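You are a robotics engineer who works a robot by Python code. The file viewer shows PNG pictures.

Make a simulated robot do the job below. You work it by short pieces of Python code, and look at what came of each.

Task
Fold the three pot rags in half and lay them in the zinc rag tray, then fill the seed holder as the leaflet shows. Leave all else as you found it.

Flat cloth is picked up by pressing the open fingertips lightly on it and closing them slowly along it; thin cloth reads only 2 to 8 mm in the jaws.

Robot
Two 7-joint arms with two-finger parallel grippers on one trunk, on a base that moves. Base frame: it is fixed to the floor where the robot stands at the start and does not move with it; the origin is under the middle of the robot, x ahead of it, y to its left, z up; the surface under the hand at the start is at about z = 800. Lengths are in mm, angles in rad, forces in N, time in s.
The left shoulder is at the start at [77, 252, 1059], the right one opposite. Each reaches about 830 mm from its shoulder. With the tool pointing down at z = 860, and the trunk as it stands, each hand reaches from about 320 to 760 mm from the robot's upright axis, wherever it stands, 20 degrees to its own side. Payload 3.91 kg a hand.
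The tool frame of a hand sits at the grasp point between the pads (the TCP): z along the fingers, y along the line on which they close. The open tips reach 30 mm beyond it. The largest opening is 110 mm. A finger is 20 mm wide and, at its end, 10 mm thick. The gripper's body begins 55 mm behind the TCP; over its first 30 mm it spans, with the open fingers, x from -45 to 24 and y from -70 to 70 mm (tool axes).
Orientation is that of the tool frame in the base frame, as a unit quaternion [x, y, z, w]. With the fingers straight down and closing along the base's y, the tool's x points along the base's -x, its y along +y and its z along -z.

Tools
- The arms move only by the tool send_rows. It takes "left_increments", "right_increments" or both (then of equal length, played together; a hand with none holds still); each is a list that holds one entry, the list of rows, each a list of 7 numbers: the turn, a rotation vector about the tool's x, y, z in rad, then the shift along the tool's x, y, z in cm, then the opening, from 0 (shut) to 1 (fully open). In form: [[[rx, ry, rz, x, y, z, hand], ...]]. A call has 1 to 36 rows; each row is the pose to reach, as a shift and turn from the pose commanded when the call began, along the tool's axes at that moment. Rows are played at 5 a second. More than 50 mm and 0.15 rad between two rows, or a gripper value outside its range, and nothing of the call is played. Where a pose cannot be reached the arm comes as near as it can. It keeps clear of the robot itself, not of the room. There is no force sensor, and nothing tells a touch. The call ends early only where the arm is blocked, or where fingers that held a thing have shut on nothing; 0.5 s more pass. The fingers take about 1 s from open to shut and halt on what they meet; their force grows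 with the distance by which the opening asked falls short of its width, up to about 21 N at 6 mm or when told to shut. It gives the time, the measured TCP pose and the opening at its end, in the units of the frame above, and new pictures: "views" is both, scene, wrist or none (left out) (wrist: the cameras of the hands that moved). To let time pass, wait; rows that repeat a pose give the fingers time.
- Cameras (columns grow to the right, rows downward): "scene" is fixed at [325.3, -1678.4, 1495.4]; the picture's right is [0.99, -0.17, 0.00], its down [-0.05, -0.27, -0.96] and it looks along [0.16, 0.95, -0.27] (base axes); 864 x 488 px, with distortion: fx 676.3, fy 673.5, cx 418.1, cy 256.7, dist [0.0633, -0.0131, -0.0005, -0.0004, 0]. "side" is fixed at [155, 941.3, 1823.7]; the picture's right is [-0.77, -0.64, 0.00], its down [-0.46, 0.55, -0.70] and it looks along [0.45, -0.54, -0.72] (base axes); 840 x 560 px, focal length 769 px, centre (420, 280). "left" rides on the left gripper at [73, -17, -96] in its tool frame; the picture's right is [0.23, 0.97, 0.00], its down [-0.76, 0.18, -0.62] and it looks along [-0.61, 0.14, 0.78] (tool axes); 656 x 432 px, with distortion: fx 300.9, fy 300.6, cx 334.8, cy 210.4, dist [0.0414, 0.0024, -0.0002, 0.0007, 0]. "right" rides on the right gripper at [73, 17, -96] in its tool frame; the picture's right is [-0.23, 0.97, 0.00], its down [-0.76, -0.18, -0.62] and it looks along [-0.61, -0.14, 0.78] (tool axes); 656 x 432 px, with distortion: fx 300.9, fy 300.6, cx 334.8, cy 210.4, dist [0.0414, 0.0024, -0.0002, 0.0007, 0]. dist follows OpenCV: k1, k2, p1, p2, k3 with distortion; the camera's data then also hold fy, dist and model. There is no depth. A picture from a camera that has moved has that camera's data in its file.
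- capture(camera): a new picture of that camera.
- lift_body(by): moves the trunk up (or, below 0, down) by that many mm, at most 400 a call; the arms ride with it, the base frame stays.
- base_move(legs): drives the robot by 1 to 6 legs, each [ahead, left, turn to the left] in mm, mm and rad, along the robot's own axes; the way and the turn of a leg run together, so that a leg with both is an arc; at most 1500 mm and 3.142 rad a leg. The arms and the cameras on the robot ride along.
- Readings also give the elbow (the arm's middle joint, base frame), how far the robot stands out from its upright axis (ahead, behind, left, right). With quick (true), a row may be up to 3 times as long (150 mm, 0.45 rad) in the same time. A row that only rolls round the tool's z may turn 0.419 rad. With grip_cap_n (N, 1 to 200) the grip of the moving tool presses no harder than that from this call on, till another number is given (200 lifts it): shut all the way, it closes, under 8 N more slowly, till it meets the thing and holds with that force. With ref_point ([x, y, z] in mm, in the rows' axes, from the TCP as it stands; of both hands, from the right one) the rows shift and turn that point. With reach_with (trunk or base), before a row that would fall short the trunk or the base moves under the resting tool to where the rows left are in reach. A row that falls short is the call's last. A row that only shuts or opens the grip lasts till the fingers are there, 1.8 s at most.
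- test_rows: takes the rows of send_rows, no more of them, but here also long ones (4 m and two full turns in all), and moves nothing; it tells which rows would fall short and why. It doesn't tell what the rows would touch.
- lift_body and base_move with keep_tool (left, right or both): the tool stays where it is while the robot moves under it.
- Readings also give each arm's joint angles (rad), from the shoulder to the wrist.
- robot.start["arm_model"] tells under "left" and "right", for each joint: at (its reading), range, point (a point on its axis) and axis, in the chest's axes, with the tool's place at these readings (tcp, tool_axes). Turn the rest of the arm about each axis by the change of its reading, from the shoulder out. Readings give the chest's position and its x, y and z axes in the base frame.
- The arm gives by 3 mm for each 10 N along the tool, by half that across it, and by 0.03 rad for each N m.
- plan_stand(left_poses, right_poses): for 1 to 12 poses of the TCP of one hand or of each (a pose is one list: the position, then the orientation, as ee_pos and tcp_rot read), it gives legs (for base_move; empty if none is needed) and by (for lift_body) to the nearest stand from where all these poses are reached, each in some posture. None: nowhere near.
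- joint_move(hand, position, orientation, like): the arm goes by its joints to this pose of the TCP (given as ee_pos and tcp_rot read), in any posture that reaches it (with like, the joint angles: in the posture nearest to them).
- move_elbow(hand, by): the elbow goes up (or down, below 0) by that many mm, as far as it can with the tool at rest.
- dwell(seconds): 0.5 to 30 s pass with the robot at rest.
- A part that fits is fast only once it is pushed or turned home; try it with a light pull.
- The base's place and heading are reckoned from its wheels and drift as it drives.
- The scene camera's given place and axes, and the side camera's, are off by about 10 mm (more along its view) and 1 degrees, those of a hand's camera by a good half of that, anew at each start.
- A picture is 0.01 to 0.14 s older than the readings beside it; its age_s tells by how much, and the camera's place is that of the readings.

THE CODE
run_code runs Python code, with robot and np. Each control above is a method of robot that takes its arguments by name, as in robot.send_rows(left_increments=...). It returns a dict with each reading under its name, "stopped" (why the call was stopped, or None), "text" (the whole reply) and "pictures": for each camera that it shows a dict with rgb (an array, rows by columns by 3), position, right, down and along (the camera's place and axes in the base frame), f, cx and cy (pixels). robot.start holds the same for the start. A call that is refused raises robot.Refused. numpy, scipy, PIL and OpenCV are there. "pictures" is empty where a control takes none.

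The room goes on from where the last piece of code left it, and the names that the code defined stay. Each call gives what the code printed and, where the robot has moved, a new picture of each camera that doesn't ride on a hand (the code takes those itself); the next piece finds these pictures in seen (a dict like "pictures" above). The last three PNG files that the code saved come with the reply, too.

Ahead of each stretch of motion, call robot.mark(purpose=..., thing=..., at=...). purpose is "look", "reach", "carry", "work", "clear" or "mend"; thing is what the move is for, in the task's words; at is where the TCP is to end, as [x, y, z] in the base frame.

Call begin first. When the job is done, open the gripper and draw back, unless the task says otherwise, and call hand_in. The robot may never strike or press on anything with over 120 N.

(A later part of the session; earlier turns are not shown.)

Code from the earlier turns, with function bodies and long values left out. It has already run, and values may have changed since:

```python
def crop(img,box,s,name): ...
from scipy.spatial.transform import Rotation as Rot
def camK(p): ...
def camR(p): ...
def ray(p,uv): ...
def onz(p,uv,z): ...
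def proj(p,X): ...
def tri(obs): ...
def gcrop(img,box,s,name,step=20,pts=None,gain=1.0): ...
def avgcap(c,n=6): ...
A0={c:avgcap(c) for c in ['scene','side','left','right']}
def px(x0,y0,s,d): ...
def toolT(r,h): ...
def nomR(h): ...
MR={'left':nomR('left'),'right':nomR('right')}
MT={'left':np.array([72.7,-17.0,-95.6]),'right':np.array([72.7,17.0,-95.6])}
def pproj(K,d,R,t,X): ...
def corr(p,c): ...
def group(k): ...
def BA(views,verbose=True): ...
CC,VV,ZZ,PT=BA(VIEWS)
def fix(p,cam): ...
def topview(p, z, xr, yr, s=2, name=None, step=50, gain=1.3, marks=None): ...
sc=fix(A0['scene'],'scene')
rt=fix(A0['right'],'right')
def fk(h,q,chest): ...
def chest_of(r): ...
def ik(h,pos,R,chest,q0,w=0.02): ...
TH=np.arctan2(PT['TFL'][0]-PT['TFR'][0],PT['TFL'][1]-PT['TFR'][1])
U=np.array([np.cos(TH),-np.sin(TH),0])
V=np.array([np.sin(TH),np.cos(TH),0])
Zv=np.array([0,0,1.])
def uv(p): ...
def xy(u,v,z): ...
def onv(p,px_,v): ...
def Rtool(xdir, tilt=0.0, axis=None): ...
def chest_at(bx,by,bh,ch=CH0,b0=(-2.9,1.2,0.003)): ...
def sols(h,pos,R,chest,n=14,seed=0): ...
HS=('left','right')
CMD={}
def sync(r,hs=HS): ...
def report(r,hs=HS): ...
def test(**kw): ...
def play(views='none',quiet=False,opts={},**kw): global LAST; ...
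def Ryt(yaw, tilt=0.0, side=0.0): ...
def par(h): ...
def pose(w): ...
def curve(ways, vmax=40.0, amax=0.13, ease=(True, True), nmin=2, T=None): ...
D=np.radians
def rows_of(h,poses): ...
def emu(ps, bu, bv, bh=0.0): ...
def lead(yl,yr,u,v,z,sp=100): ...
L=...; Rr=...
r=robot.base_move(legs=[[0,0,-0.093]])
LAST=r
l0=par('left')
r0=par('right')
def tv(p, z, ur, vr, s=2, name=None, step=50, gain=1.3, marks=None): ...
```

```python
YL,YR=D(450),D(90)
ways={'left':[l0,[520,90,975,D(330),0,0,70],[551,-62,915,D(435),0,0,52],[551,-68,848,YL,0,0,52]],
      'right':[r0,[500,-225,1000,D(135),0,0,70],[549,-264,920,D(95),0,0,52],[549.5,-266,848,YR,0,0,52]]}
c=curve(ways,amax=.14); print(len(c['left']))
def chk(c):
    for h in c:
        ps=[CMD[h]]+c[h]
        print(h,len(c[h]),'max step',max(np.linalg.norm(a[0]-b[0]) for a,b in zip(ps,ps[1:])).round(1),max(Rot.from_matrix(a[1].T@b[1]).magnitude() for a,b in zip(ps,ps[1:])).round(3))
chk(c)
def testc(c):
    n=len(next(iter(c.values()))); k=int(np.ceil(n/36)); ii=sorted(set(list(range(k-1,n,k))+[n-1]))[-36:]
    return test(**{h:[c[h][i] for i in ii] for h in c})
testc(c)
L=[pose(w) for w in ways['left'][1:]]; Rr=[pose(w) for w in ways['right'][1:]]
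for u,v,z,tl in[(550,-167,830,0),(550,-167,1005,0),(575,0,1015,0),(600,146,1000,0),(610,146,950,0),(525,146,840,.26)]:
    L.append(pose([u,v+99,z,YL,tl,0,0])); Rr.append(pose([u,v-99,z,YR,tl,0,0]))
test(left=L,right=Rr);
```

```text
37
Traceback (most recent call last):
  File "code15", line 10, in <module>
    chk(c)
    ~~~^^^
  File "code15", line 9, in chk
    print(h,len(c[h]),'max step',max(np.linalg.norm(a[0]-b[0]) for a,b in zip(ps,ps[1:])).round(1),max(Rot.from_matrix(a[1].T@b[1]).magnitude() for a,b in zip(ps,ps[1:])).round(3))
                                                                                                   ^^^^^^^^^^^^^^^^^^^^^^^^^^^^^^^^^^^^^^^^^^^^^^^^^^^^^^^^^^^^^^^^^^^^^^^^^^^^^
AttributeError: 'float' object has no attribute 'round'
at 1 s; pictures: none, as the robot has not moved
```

```python
def chk(c):
    for h in c:
        ps=[CMD[h]]+c[h]
        print(h,len(c[h]),'max step',round(float(max(np.linalg.norm(a[0]-b[0]) for a,b in zip(ps,ps[1:]))),1),round(float(max(Rot.from_matrix(a[1].T@b[1]).magnitude() for a,b in zip(ps,ps[1:]))),3))
def testc(c):
    n=len(next(iter(c.values()))); k=int(np.ceil(n/36)); ii=sorted(set(list(range(k-1,n,k))+[n-1]))[-36:]
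    return test(**{h:[c[h][i] for i in ii] for h in c})
ways={'left':[l0,[520,90,965,D(325),0,0,70],[551,-60,912,D(425),0,0,52],[551,-68,848,YL,0,0,52]],
      'right':[r0,[500,-225,1000,D(135),0,0,70],[549,-264,920,D(98),0,0,52],[549.5,-266,848,YR,0,0,52]]}
c=curve(ways,amax=.145); chk(c); testc(c)
for p,R,g in c['left'][::2]: print(uv(p).round(0),end=' ')
L=[pose(w) for w in ways['left'][1:]]; Rr=[pose(w) for w in ways['right'][1:]]
for u,v,z,tl in[(550,-167,830,0),(550,-167,1005,0),(575,0,1015,0),(600,146,1000,0),(610,146,950,0),(525,146,840,.26)]:
    L.append(pose([u,v+99,z,YL,tl,0,0])); Rr.append(pose([u,v-99,z,YR,tl,0,0]))
test(left=L,right=Rr);
```

```text
left 35 max step 20.9 0.143
right 35 max step 22.8 0.055
every row is in reach
[ 454.  258. 1020.] [ 462.  242. 1015.] [ 471.  225. 1010.] [ 479.  206. 1004.] [487. 187. 998.] [495. 168. 991.] [502. 147. 984.] [509. 127. 977.] [516. 105. 970.] [522.  83. 963.] [528.  57. 956.] [535.  27. 950.] [542.  -3. 944.] [547. -30. 935.] [550. -50. 924.] [551. -61. 908.] [551. -67. 868.] [551. -68. 848.] every row is in reach
at 1 s; pictures: scene, side
```

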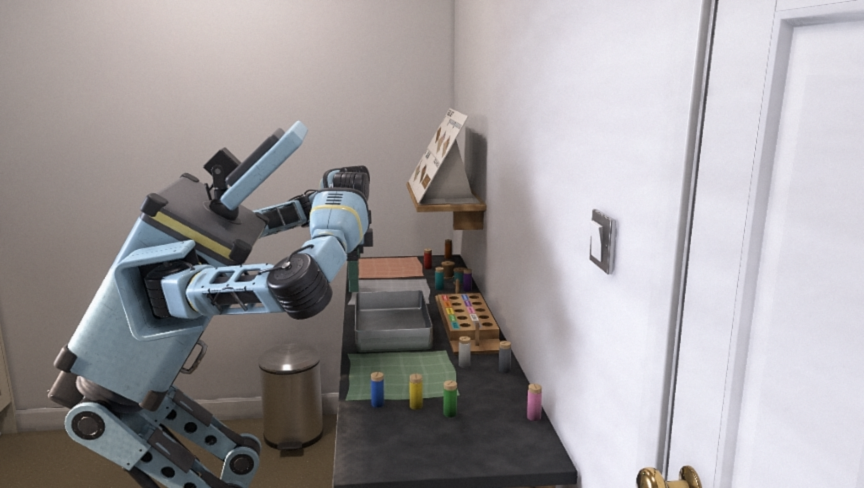

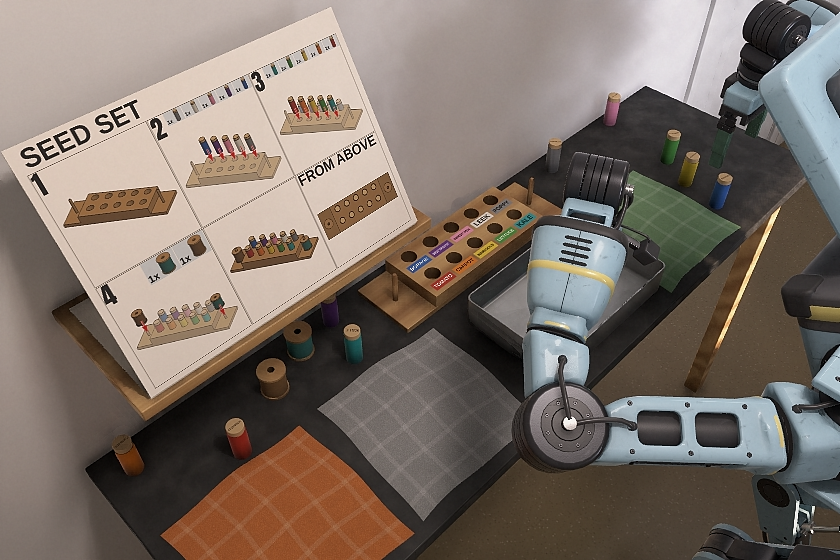

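```python
robot.mark(purpose='reach',thing='green pot rag',at=[float(a) for a in xy(551,-68,848)])
r=play(**c)
W1={h:avgcap(h,4) for h in HS}; R1=r
for h in HS:
    t,R=toolT(r,h); print(h,R.T@(W1[h]['position']-t))
gcrop(W1['left'],(0,0,656,340),2.5,'a.png',gain=1.4)
gcrop(W1['right'],(0,0,656,340),2.5,'b.png',gain=1.4)
```

```text
t 8.4 stopped None
left uv [551.2 -68.5 847.7] dev [ 0.2 -0.5 -0.3] rot [-0.001  0.004  0.002] w 53.1 q [2.276, -0.08, -1.868, 1.127, -1.304, 1.358, 2.731] elb [ 405.  196. 1095.]
right uv [ 549.8 -266.3  848. ] dev [ 0.3 -0.3  0. ] rot [ 0.001 -0.001 -0.002] w 53.1 q [2.196, 0.826, -1.714, 1.677, -1.541, 1.464, -0.721] elb [ 325. -477. 1069.]
left [ 72.3428845  -17.3193993  -95.74432343]
right [ 72.12206782  18.39712275 -95.268847  ]
at 8 s; pictures: scene, side, a.png, b.png
```

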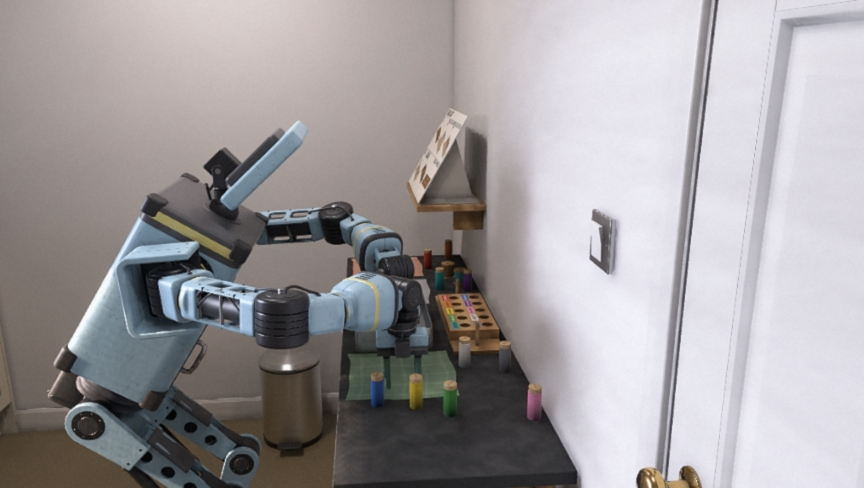

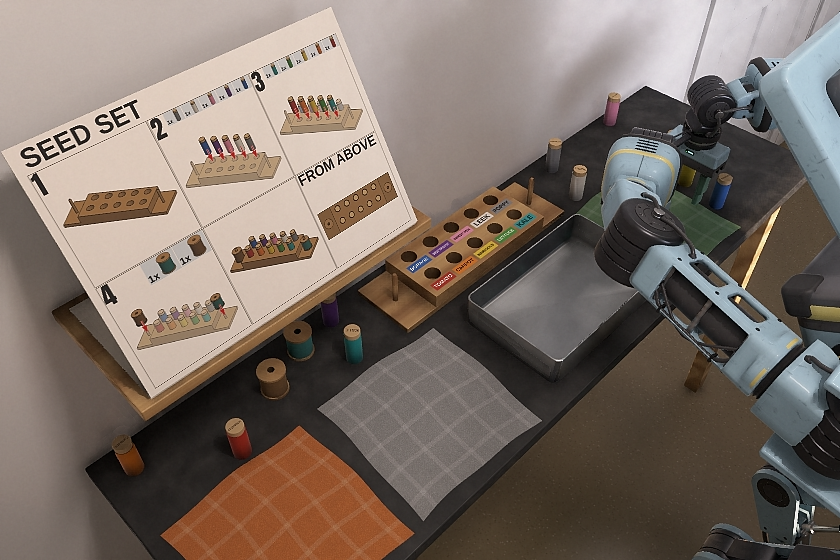

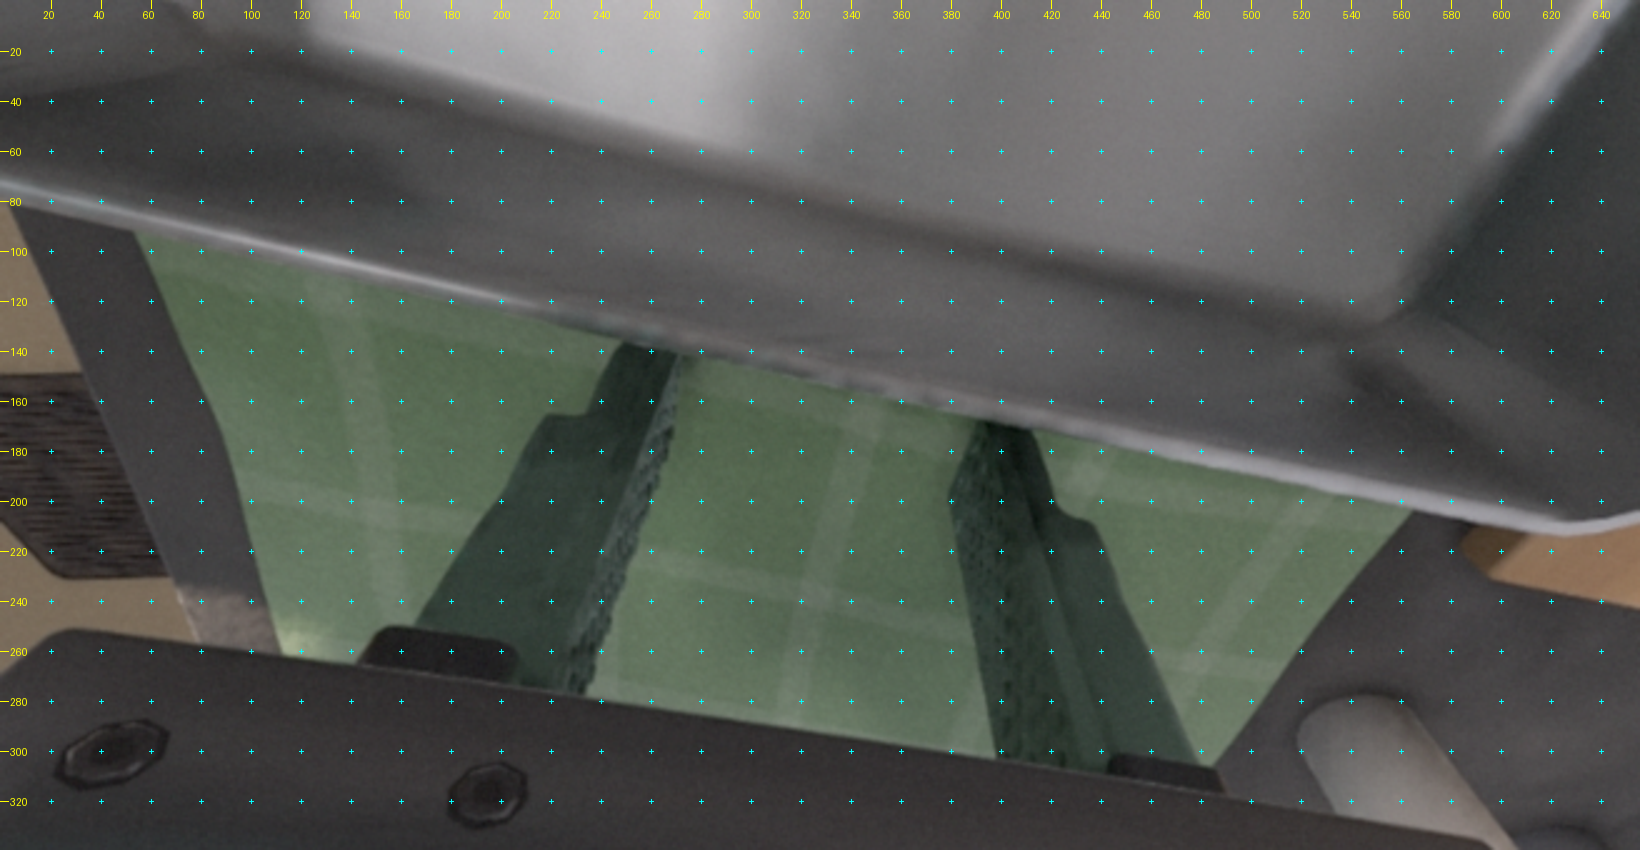

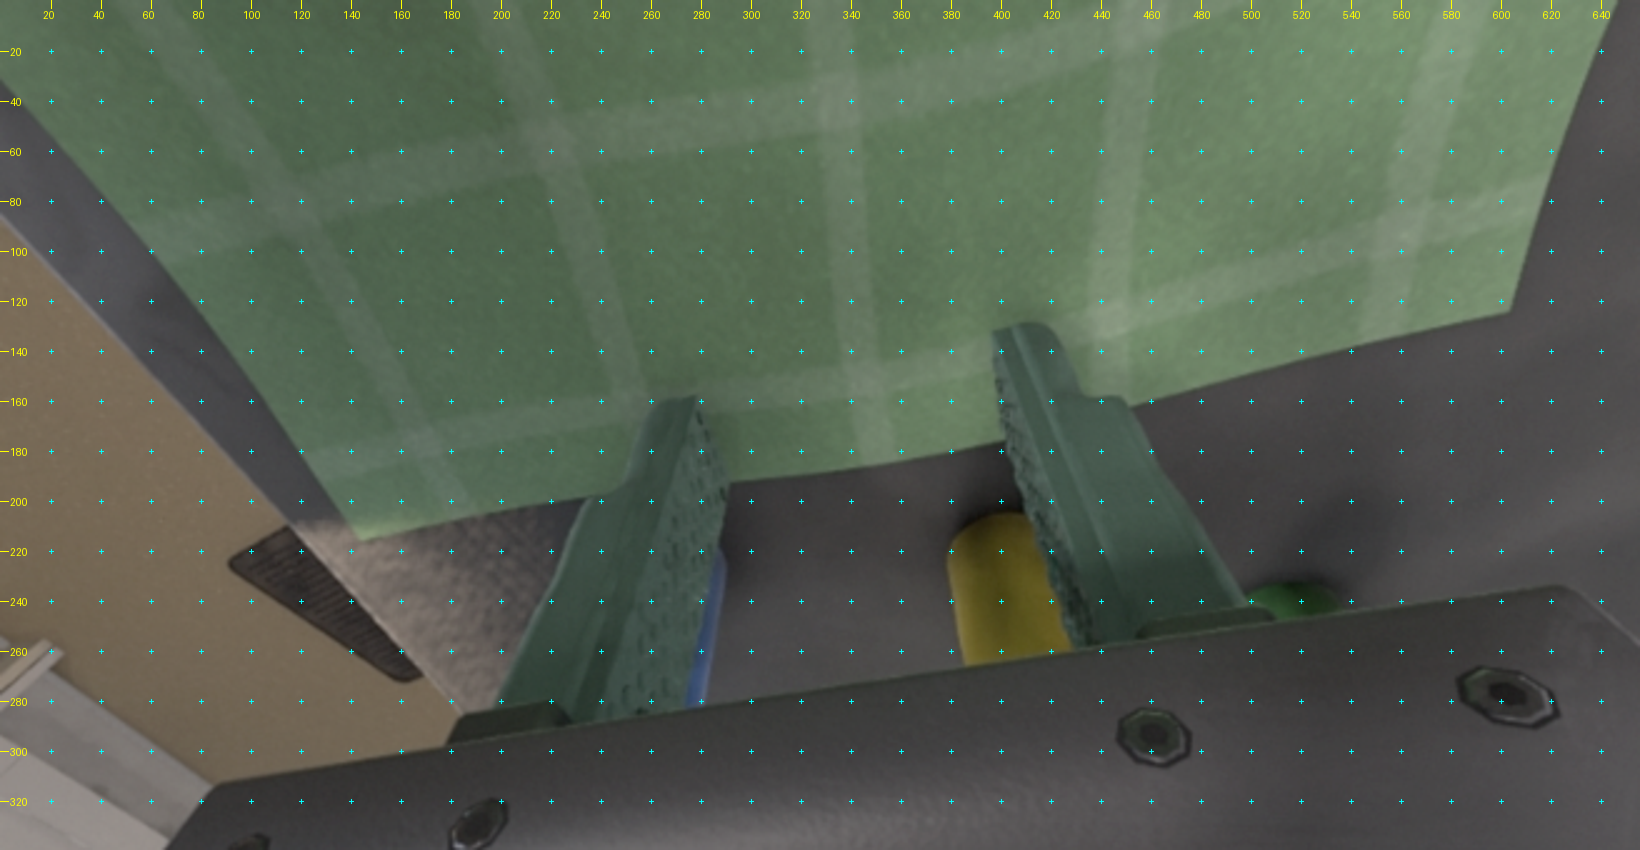

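```python
Wl=fix(W1['left'],'left'); Wr=fix(W1['right'],'right')
for z in(797,801,805):
    a=uv(onz(Wr,(358/2.5-.5,541/2.5-.5),z)); b=uv(onz(Wr,(1509/2.5-.5,311/2.5-.5),z)); print(z,'R',a.round(1),b.round(1),np.linalg.norm(a-b).round(1))
    print('  L',[uv(onz(Wl,(x/2.5-.5,y/2.5-.5),z)).round(1) for x,y in((135,234),(220,432),(281,652),(1411,513),(1300,648),(1214,763))])
tv(Wl,801,(400,720),(-200,0),4,'a.png',step=25,marks=[(551,-68)]);tv(Wr,801,(400,720),(-350,-150),4,'b.png',step=25,marks=[(549.5,-266)]);
tv(fix(avgcap('side'),'side'),861.5,(400,720),(-80,350),3,'c.png',step=25);
```

```text
797 R [ 421.9 -286.   797. ] [ 677.3 -287.1  797. ] 255.3
  L [array([425.3, -72.6, 797. ]), array([ 428.5, -113.7,  797. ]), array([ 426.5, -185. ,  797. ]), array([688.1, -72.2, 797. ]), array([ 691.3, -118. ,  797. ]), array([ 696.9, -170.1,  797. ])]
801 R [ 425.9 -283.6  801. ] [ 674.2 -284.6  801. ] 248.3
  L [array([428.5, -70.5, 801. ]), array([ 431.6, -110.5,  801. ]), array([ 429.7, -179.7,  801. ]), array([683.8, -70.2, 801. ]), array([ 686.9, -114.6,  801. ]), array([ 692.3, -165.3,  801. ])]
805 R [ 429.8 -281.1  805. ] [ 671.1 -282.1  805. ] 241.3
  L [array([431.6, -68.4, 805. ]), array([ 434.6, -107.2,  805. ]), array([ 432.8, -174.4,  805. ]), array([679.6, -68.1, 805. ]), array([ 682.5, -111.2,  805. ]), array([ 687.8, -160.4,  805. ])]
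at 8 s; pictures: a.png, b.png, c.png
```

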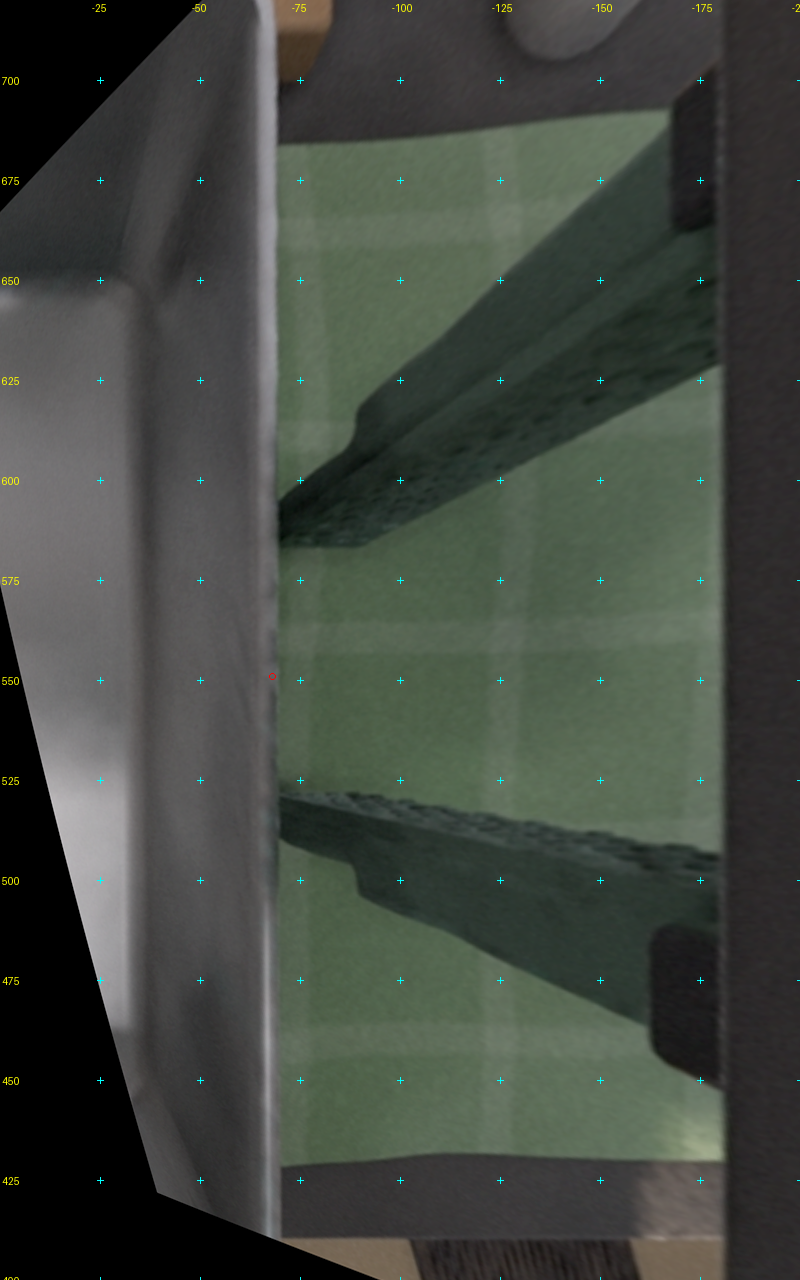

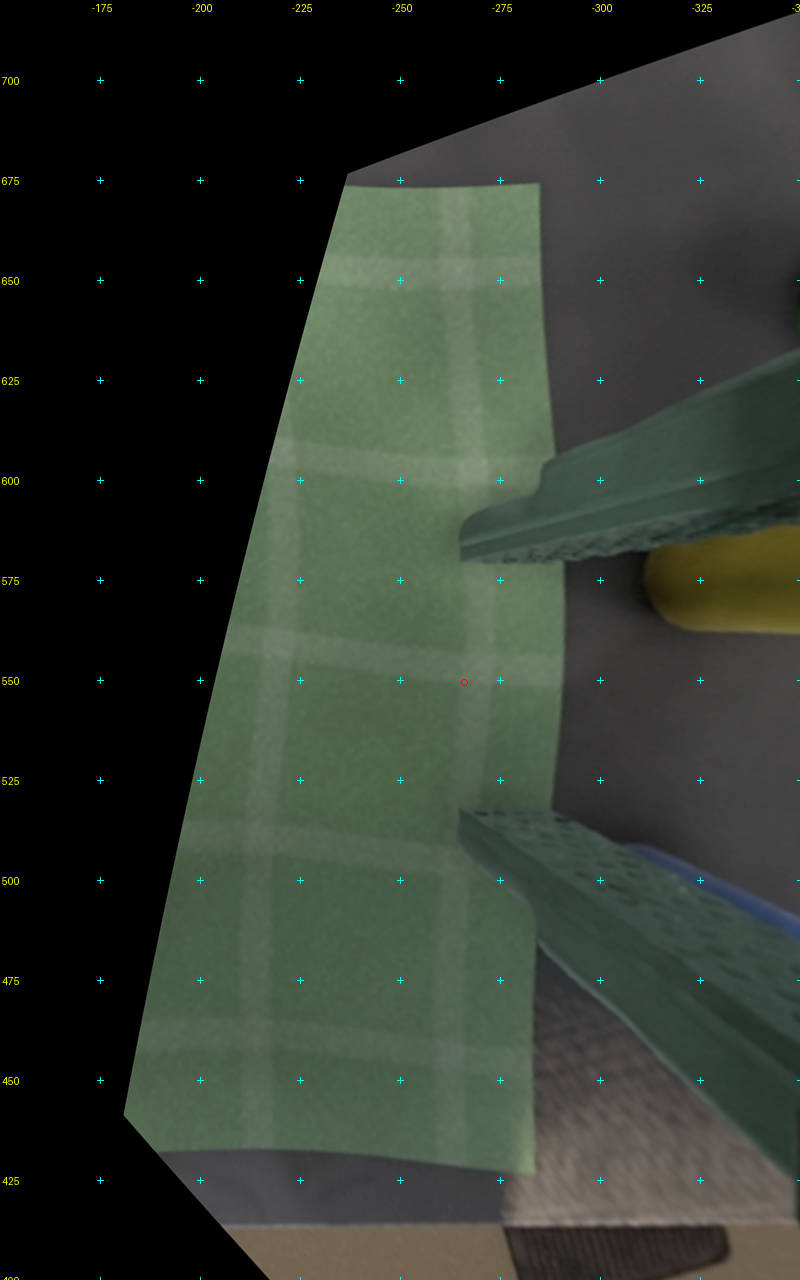

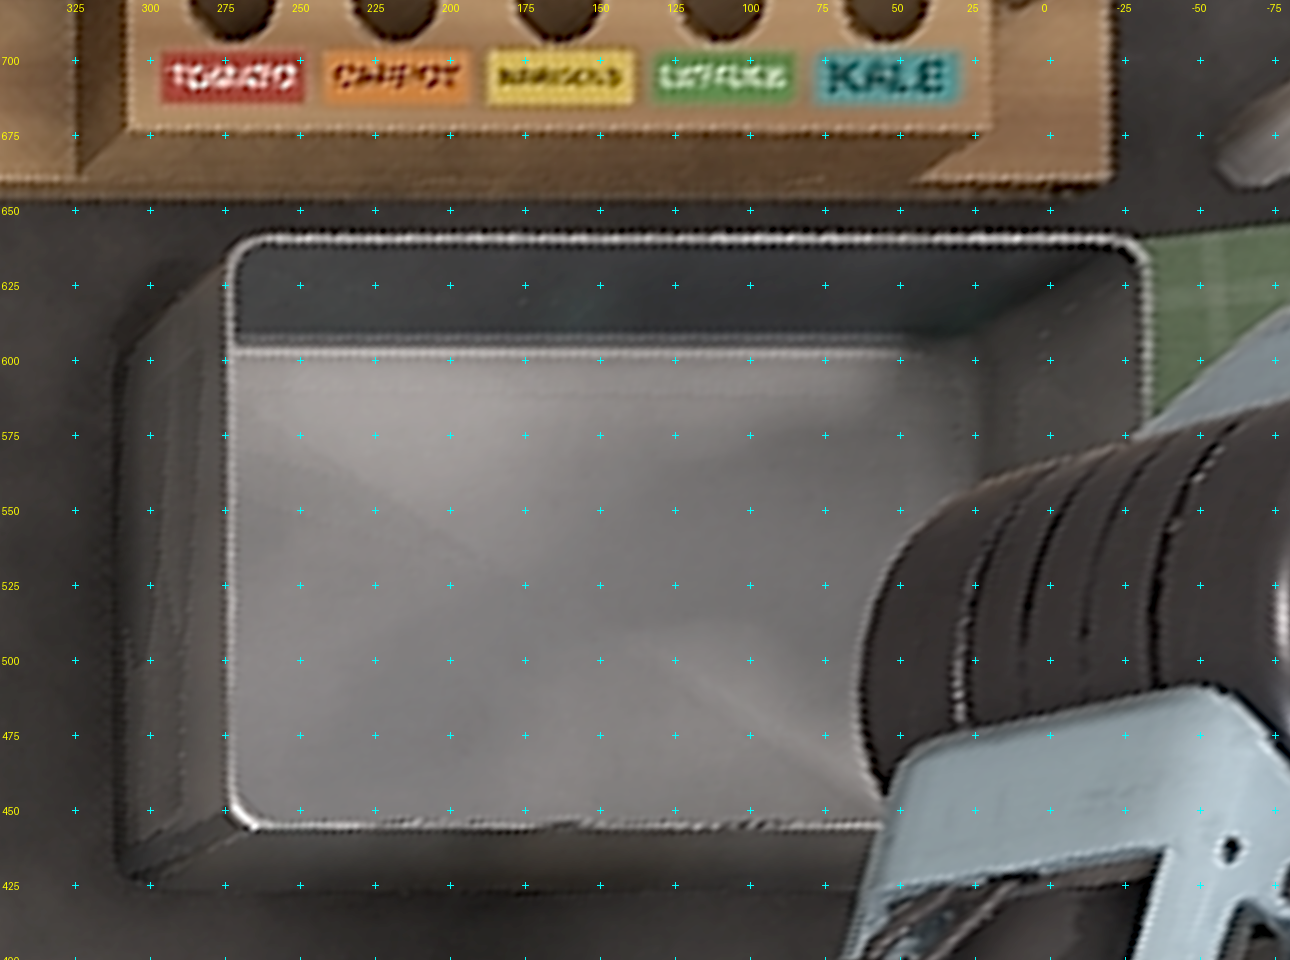

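```python
def cur(h,yaw):
    w=par(h); w[3]+=2*np.pi*np.round((yaw-w[3])/(2*np.pi)); return w
robot.mark(purpose='reach',thing='green pot rag',at=[float(a) for a in xy(555,-70,834.5)])
c=curve({'left':[cur('left',YL),[555,-70,838,YL,0,0,52],[555,-70,834,YL,0,0,52]],'right':[cur('right',YR),[550.5,-264,833,YR,0,0,52],[550.5,-264,828.5,YR,0,0,52]]},vmax=8)
r=play(**c)
def campose(h,p=None):
    # tool position from the hand camera's told place
    if p is None: p=robot.capture(camera=h)['pictures'][h]
    R=camR(p)@MR[h].T; return np.array(p['position'])-R@MT[h],R
for h in HS:
    t,R=campose(h); print(h,'cam-based dev',uv(t-CMD[h][0]).round(1))
    t2=fk(h,r[h+'_joint angles'],chest_of(r))[0]; print('  fk dev',uv(t2-CMD[h][0]).round(1), 'before',uv(fk(h,R1[h+'_joint angles'],chest_of(R1))[0]-R1[h+'_ee_pos']).round(1))
```

```text
t 10.0 stopped None
left uv [555.8 -70.7 836.7] dev [ 0.8 -0.7  2.7] rot [-0.001 -0.001  0.001] w 50.7 q [2.253, -0.096, -1.878, 1.093, -1.318, 1.342, 2.716] elb [ 404.  191. 1088.]
right uv [ 550.2 -264.5  830.3] dev [-0.3 -0.5  1.8] rot [ 0.001 -0.001 -0.002] w 49.5 q [2.162, 0.817, -1.721, 1.669, -1.566, 1.436, -0.719] elb [ 327. -474. 1061.]
left cam-based dev [ 0.1 -1.   2.8]
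  fk dev [ 1.2 -0.2  2.8] before [0.8 0.7 0.2]
right cam-based dev [ 0.9 -1.1  1.5]
  fk dev [-0.7 -0.6  1.6] before [ 0.5 -0.5 -0. ]
at 10 s; pictures: scene, side
```

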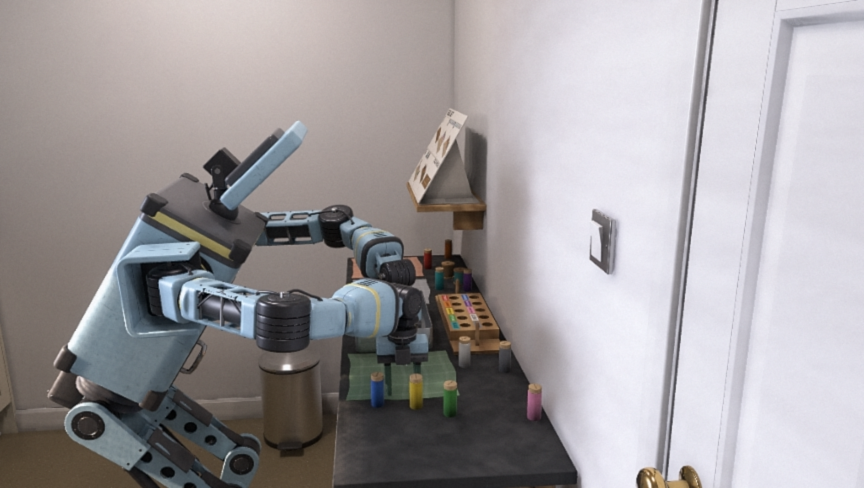

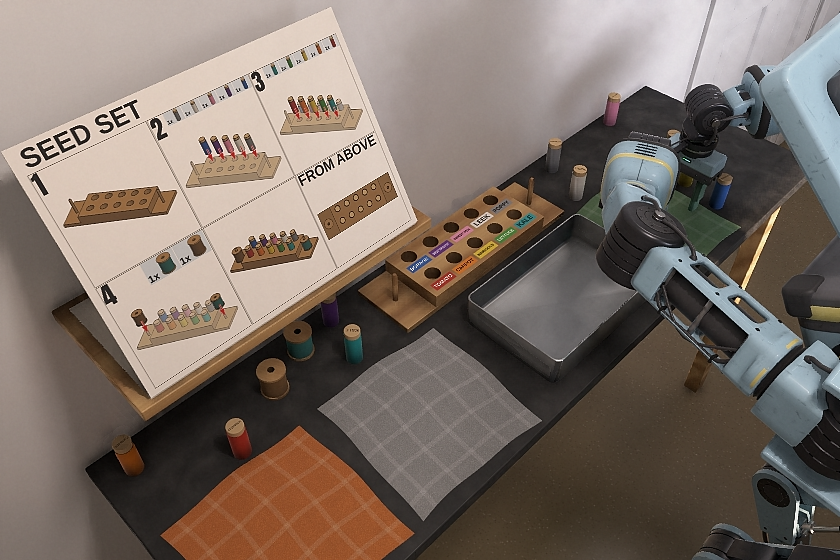

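```python
robot.mark(purpose='work',thing='green pot rag',at=[float(a) for a in CMD['left'][0]])
def pinch(gs=(45,39,33,27,21,15,0,0),dz={'left':0,'right':0}):
    return play(**{h:[(CMD[h][0]+Zv*dz[h],CMD[h][1],g) for g in gs] for h in HS})
r=pinch(dz={'left':.5,'right':0})
def wp(h,name,box=(0,0,656,340),s=2,gain=1.4,n=2):
    p=avgcap(h,n); gcrop(p,box,s,name,gain=gain); return p
wp('left','a.png');wp('right','b.png');
```

```text
t 17.8 stopped None
left uv [554.8 -71.4 836.7] dev [-0.2 -1.4  2.2] rot [-0.    -0.003  0.001] w 5.1 q [2.255, -0.098, -1.88, 1.098, -1.318, 1.342, 2.721] elb [ 404.  191. 1088.]
right uv [ 550.6 -263.7  830.5] dev [0.1 0.3 2. ] rot [ 0.001 -0.001 -0.002] w 2.7 q [2.161, 0.815, -1.719, 1.667, -1.566, 1.438, -0.719] elb [ 328. -473. 1060.]
at 18 s; pictures: scene, side, a.png, b.png
```

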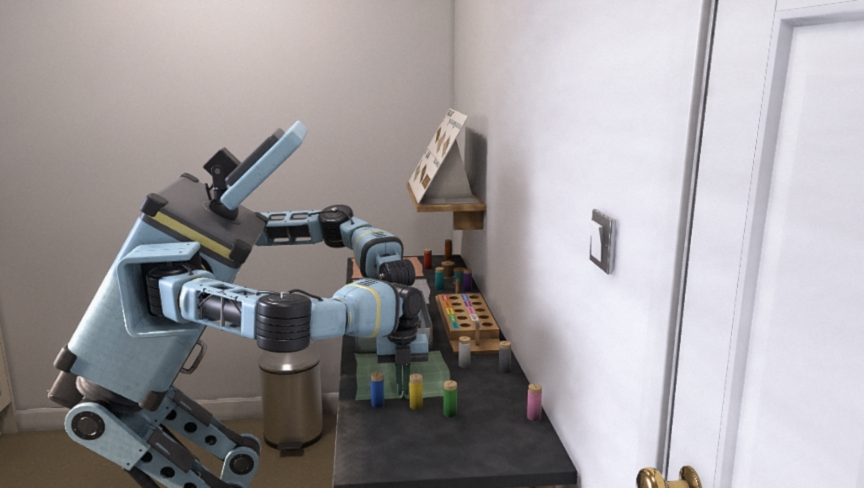

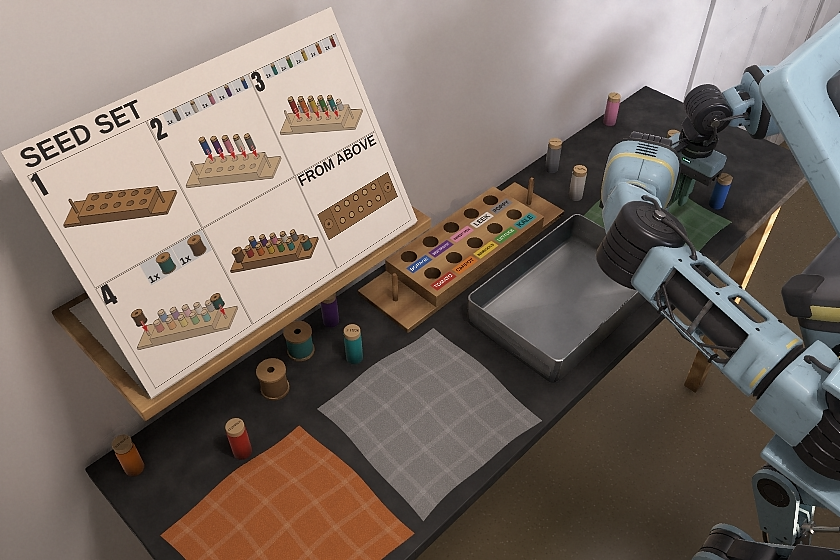

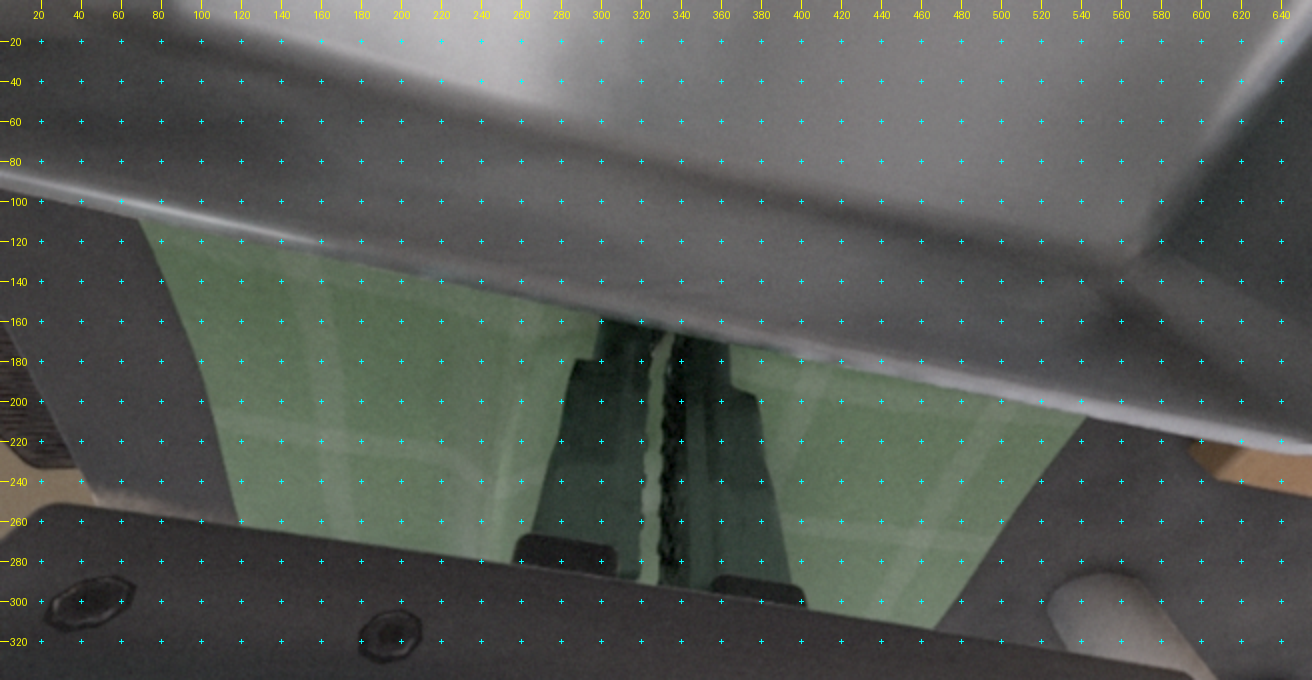

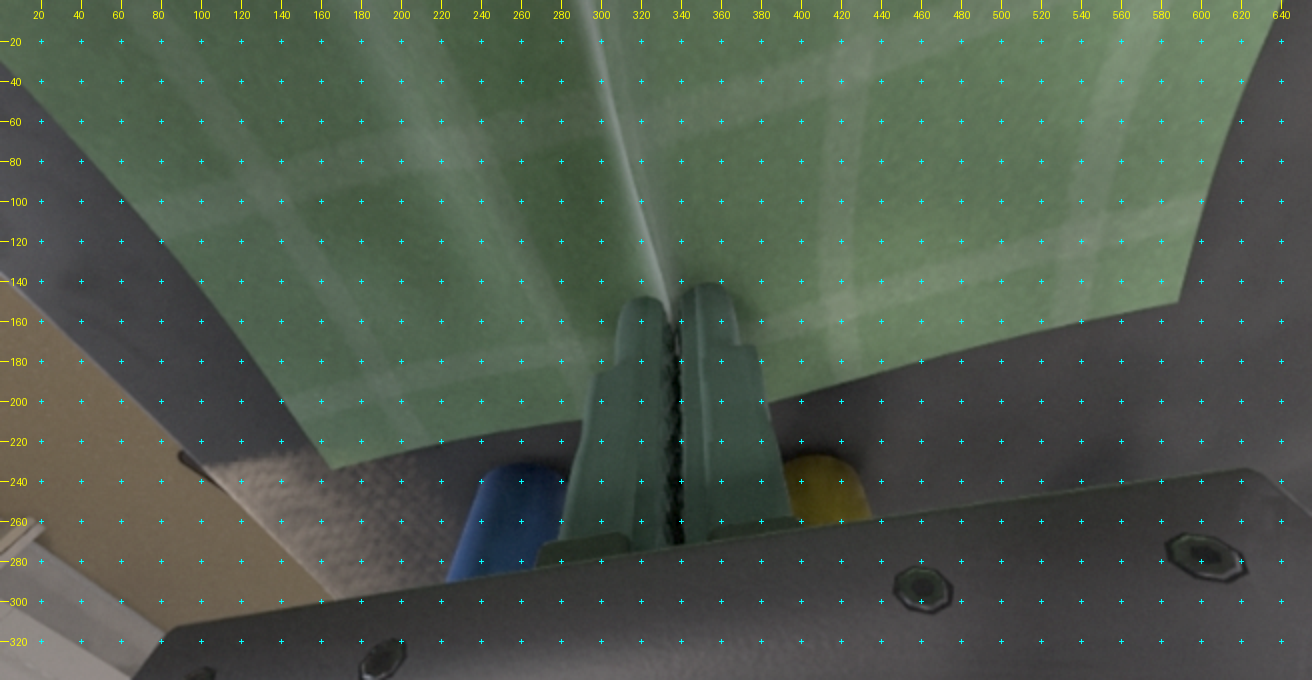

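```python
Wr=fix(avgcap('right',1),'right'); Wl=fix(avgcap('left',1),'left')
print([uv(onz(Wr,(x/2-.5,y/2-.5),800)).round(1) for x,y in((333,468),(1178,302))])
print([uv(onz(Wl,(x/2-.5,y/2-.5),805.5)).round(1) for x,y in((140,220),(200,372),(1087,418),(1010,520))])
robot.mark(purpose='work',thing='green pot rag',at=[float(a) for a in xy(555,-68,1000)])
c=curve({'left':[cur('left',YL),[555,-70,900,YL,0,0,0],[555,-68,1005,YL,0,0,0]],'right':[cur('right',YR),[550.5,-264,894,YR,0,0,0],[550.5,-262,999,YR,0,0,0]]},vmax=20)
chk(c); r=play(**c)
wp('left','a.png');wp('right','b.png');
gcrop(avgcap('scene',3),(320,220,520,420),5,'c.png',gain=1.3)
```

```text
[array([ 447.2, -285.3,  800. ]), array([ 659.6, -283.6,  800. ])]
[array([449.1, -70.1, 805.5]), array([ 451.6, -106.3,  805.5]), array([663.9, -69.7, 805.5]), array([ 667. , -107.6,  805.5])]
left 12 max step 17.2 0.0
right 12 max step 17.2 0.0
t 20.6 stopped None
left uv [ 554.5  -68.6 1005.2] dev [-0.5 -0.6  0.2] rot [-0.001 -0.001 -0.002] w 2.4 q [2.494, -0.101, -1.717, 1.0, -1.175, 1.613, 2.651] elb [ 387.  189. 1170.]
right uv [ 550.1 -262.   999.1] dev [-0.4  0.   0.1] rot [-0.004  0.002 -0.   ] w 2.4 q [2.431, 0.778, -1.611, 1.593, -1.356, 1.737, -0.742] elb [ 324. -465. 1133.]
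at 22 s; pictures: scene, side, a.png, b.png, c.png
```

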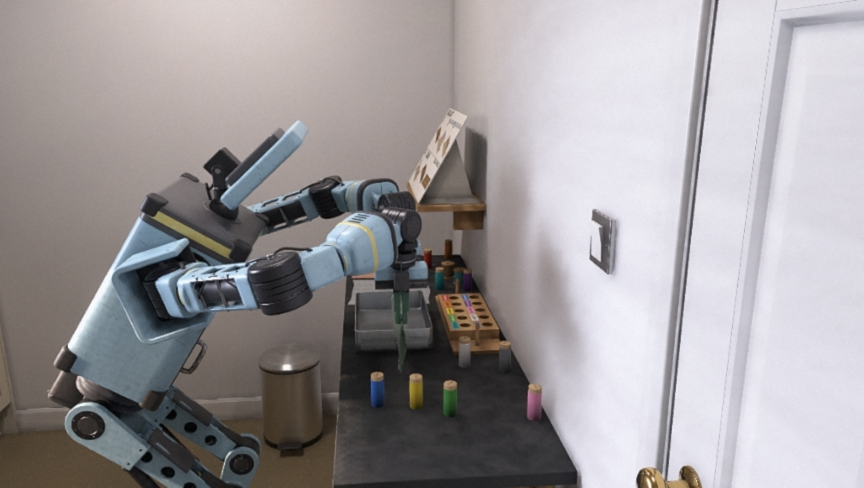

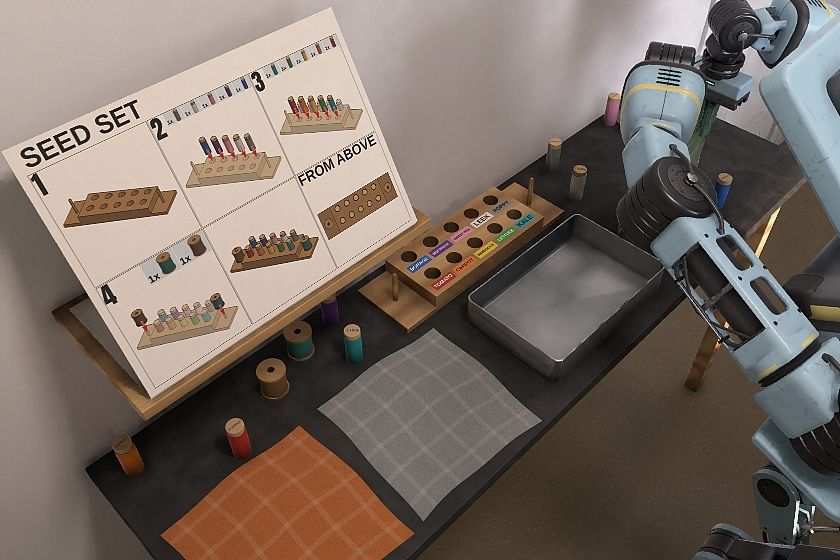

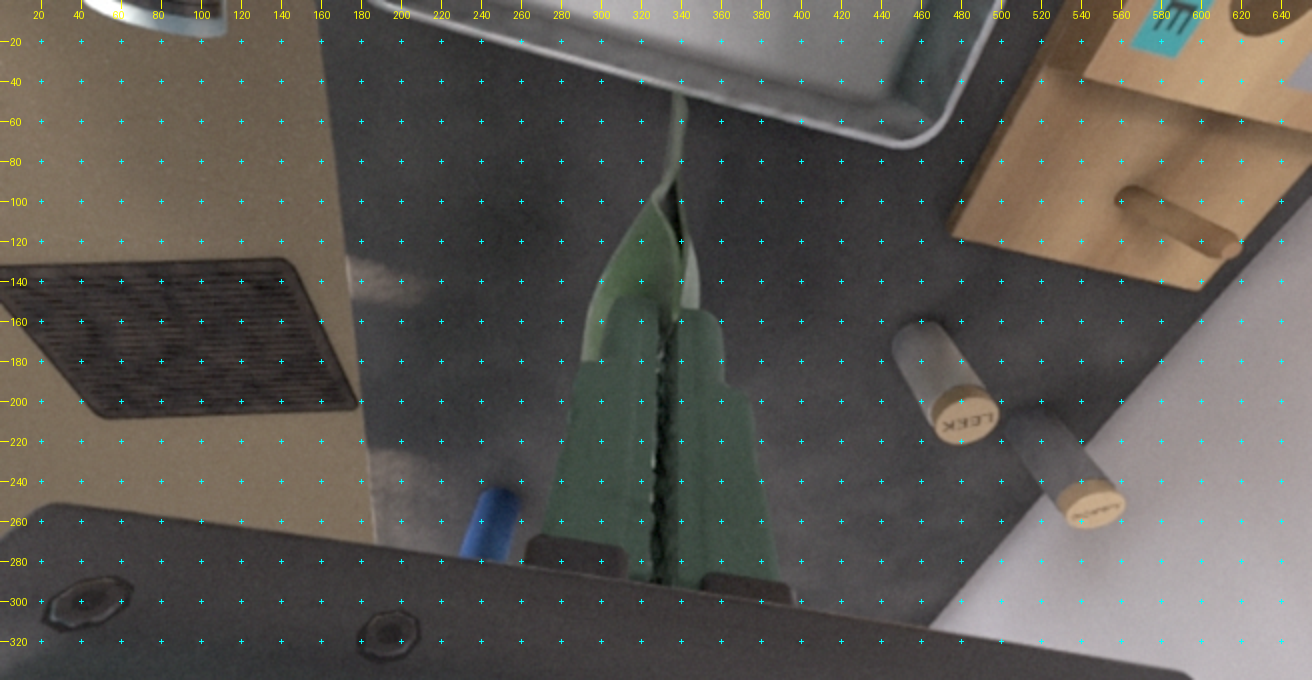

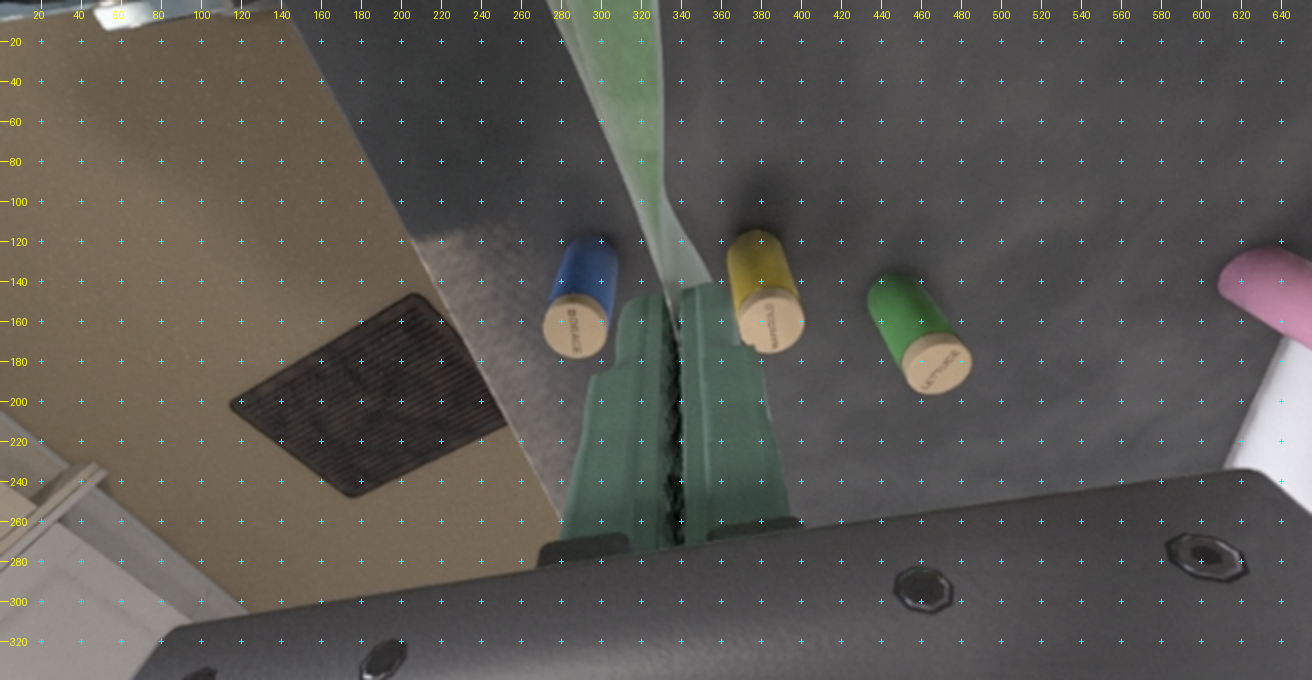

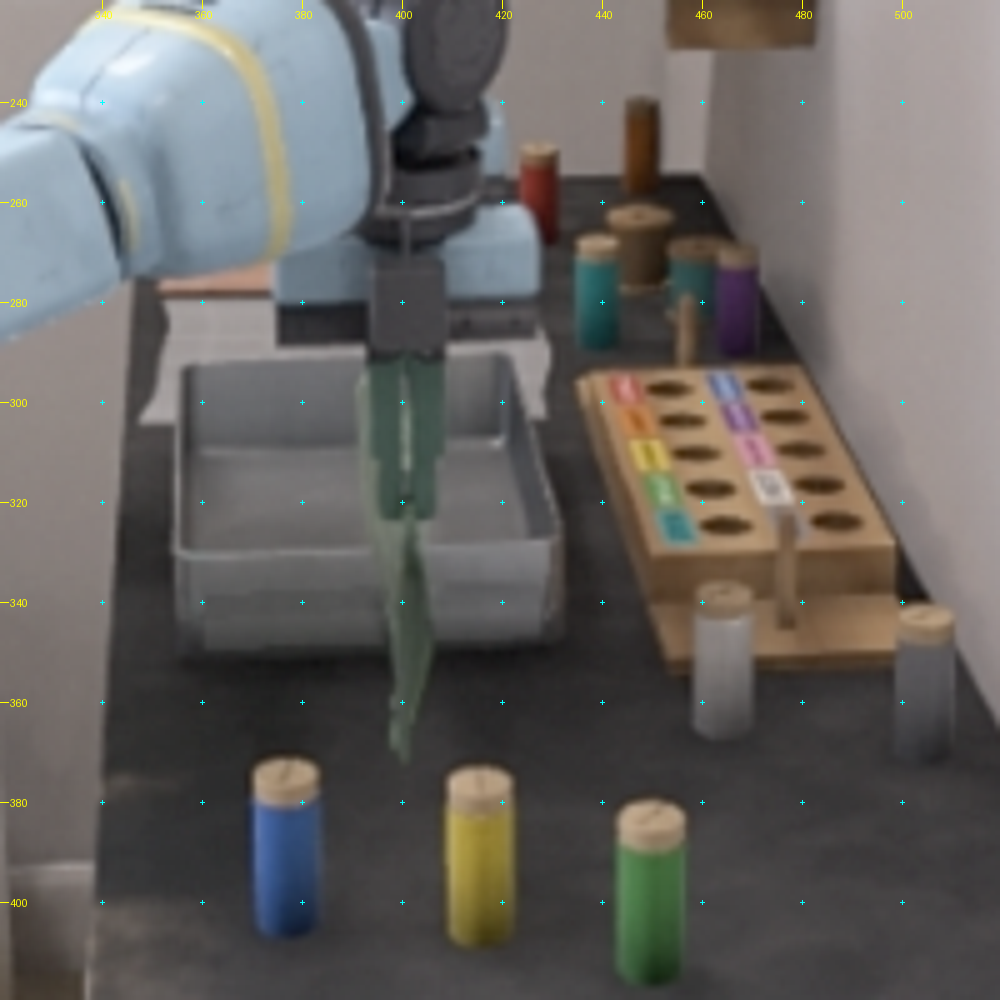

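```python
print('lower corner',uv(onv(sc,(399.3,372),-288)),'tips',uv(onv(sc,(400.7,323.3),-276)))
OFF={'left':np.array([4.5,-4.5,5.0]),'right':np.array([1.,2.5,-.8])}
def tipway(h,u,v,z,tilt=0.,g=0.,off=None):
    yaw=YL if h=='left' else YR; R=Ryt(yaw,tilt)
    p=uv(xy(u,v,z)-30*R[:,2])+(OFF[h] if off is None else off); return [*p,yaw,tilt,0,g]
def both(seq,half=99.5,start=True):
    return {h:([cur(h,YL if h=='left' else YR)] if start else [])+[tipway(h,u,v+(half if h=='left' else -half),z,tl,g) for u,v,z,tl,g in seq] for h in HS}
zb=802
carry=[(553,-155,990,0,0),(575,-40,995,0,0),(608,95,990,0,0),(613,120.5,zb+135,0,0)]
lay=[(601,120.5,zb+107,0,0),(578,120.5,zb+91,.03,0),(545,120.5,zb+61,.1,0),(516,120.5,zb+32,.17,0),(499,120.5,zb+9,.2,0)]
w=both(carry+lay)
c=curve(w,T=[1.5,3,3.5,2,1.8,1.6,2.4,2.3,2.0]); chk(c); testc(c)
for p,R,g in c['left']: print(uv(p).round(0),end=' ')
```

```text
lower corner [ 543.35347585 -288.          862.34036917] tips [ 548.33005887 -276.          970.52220102]
left 23 max step 46.4 0.031
right 23 max step 45.8 0.031
every row is in reach
[ 555.  -67. 1013.] [ 557.  -62. 1023.] [ 560.  -47. 1027.] [ 567.   -8. 1029.] [ 576.   38. 1030.] [ 585.   78. 1030.] [ 595.  121. 1029.] [ 605.  161. 1028.] [ 612.  189. 1025.] [ 616.  206. 1006.] [617. 215. 975.] [614. 216. 958.] [606. 216. 944.] [592. 216. 934.] [577. 216. 925.] [563. 216. 913.] [549. 216. 900.] [535. 216. 888.] [522. 216. 875.] [511. 215. 864.] [503. 216. 854.] [499. 216. 848.] [498. 216. 845.]
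at 22 s; pictures: scene, side
```

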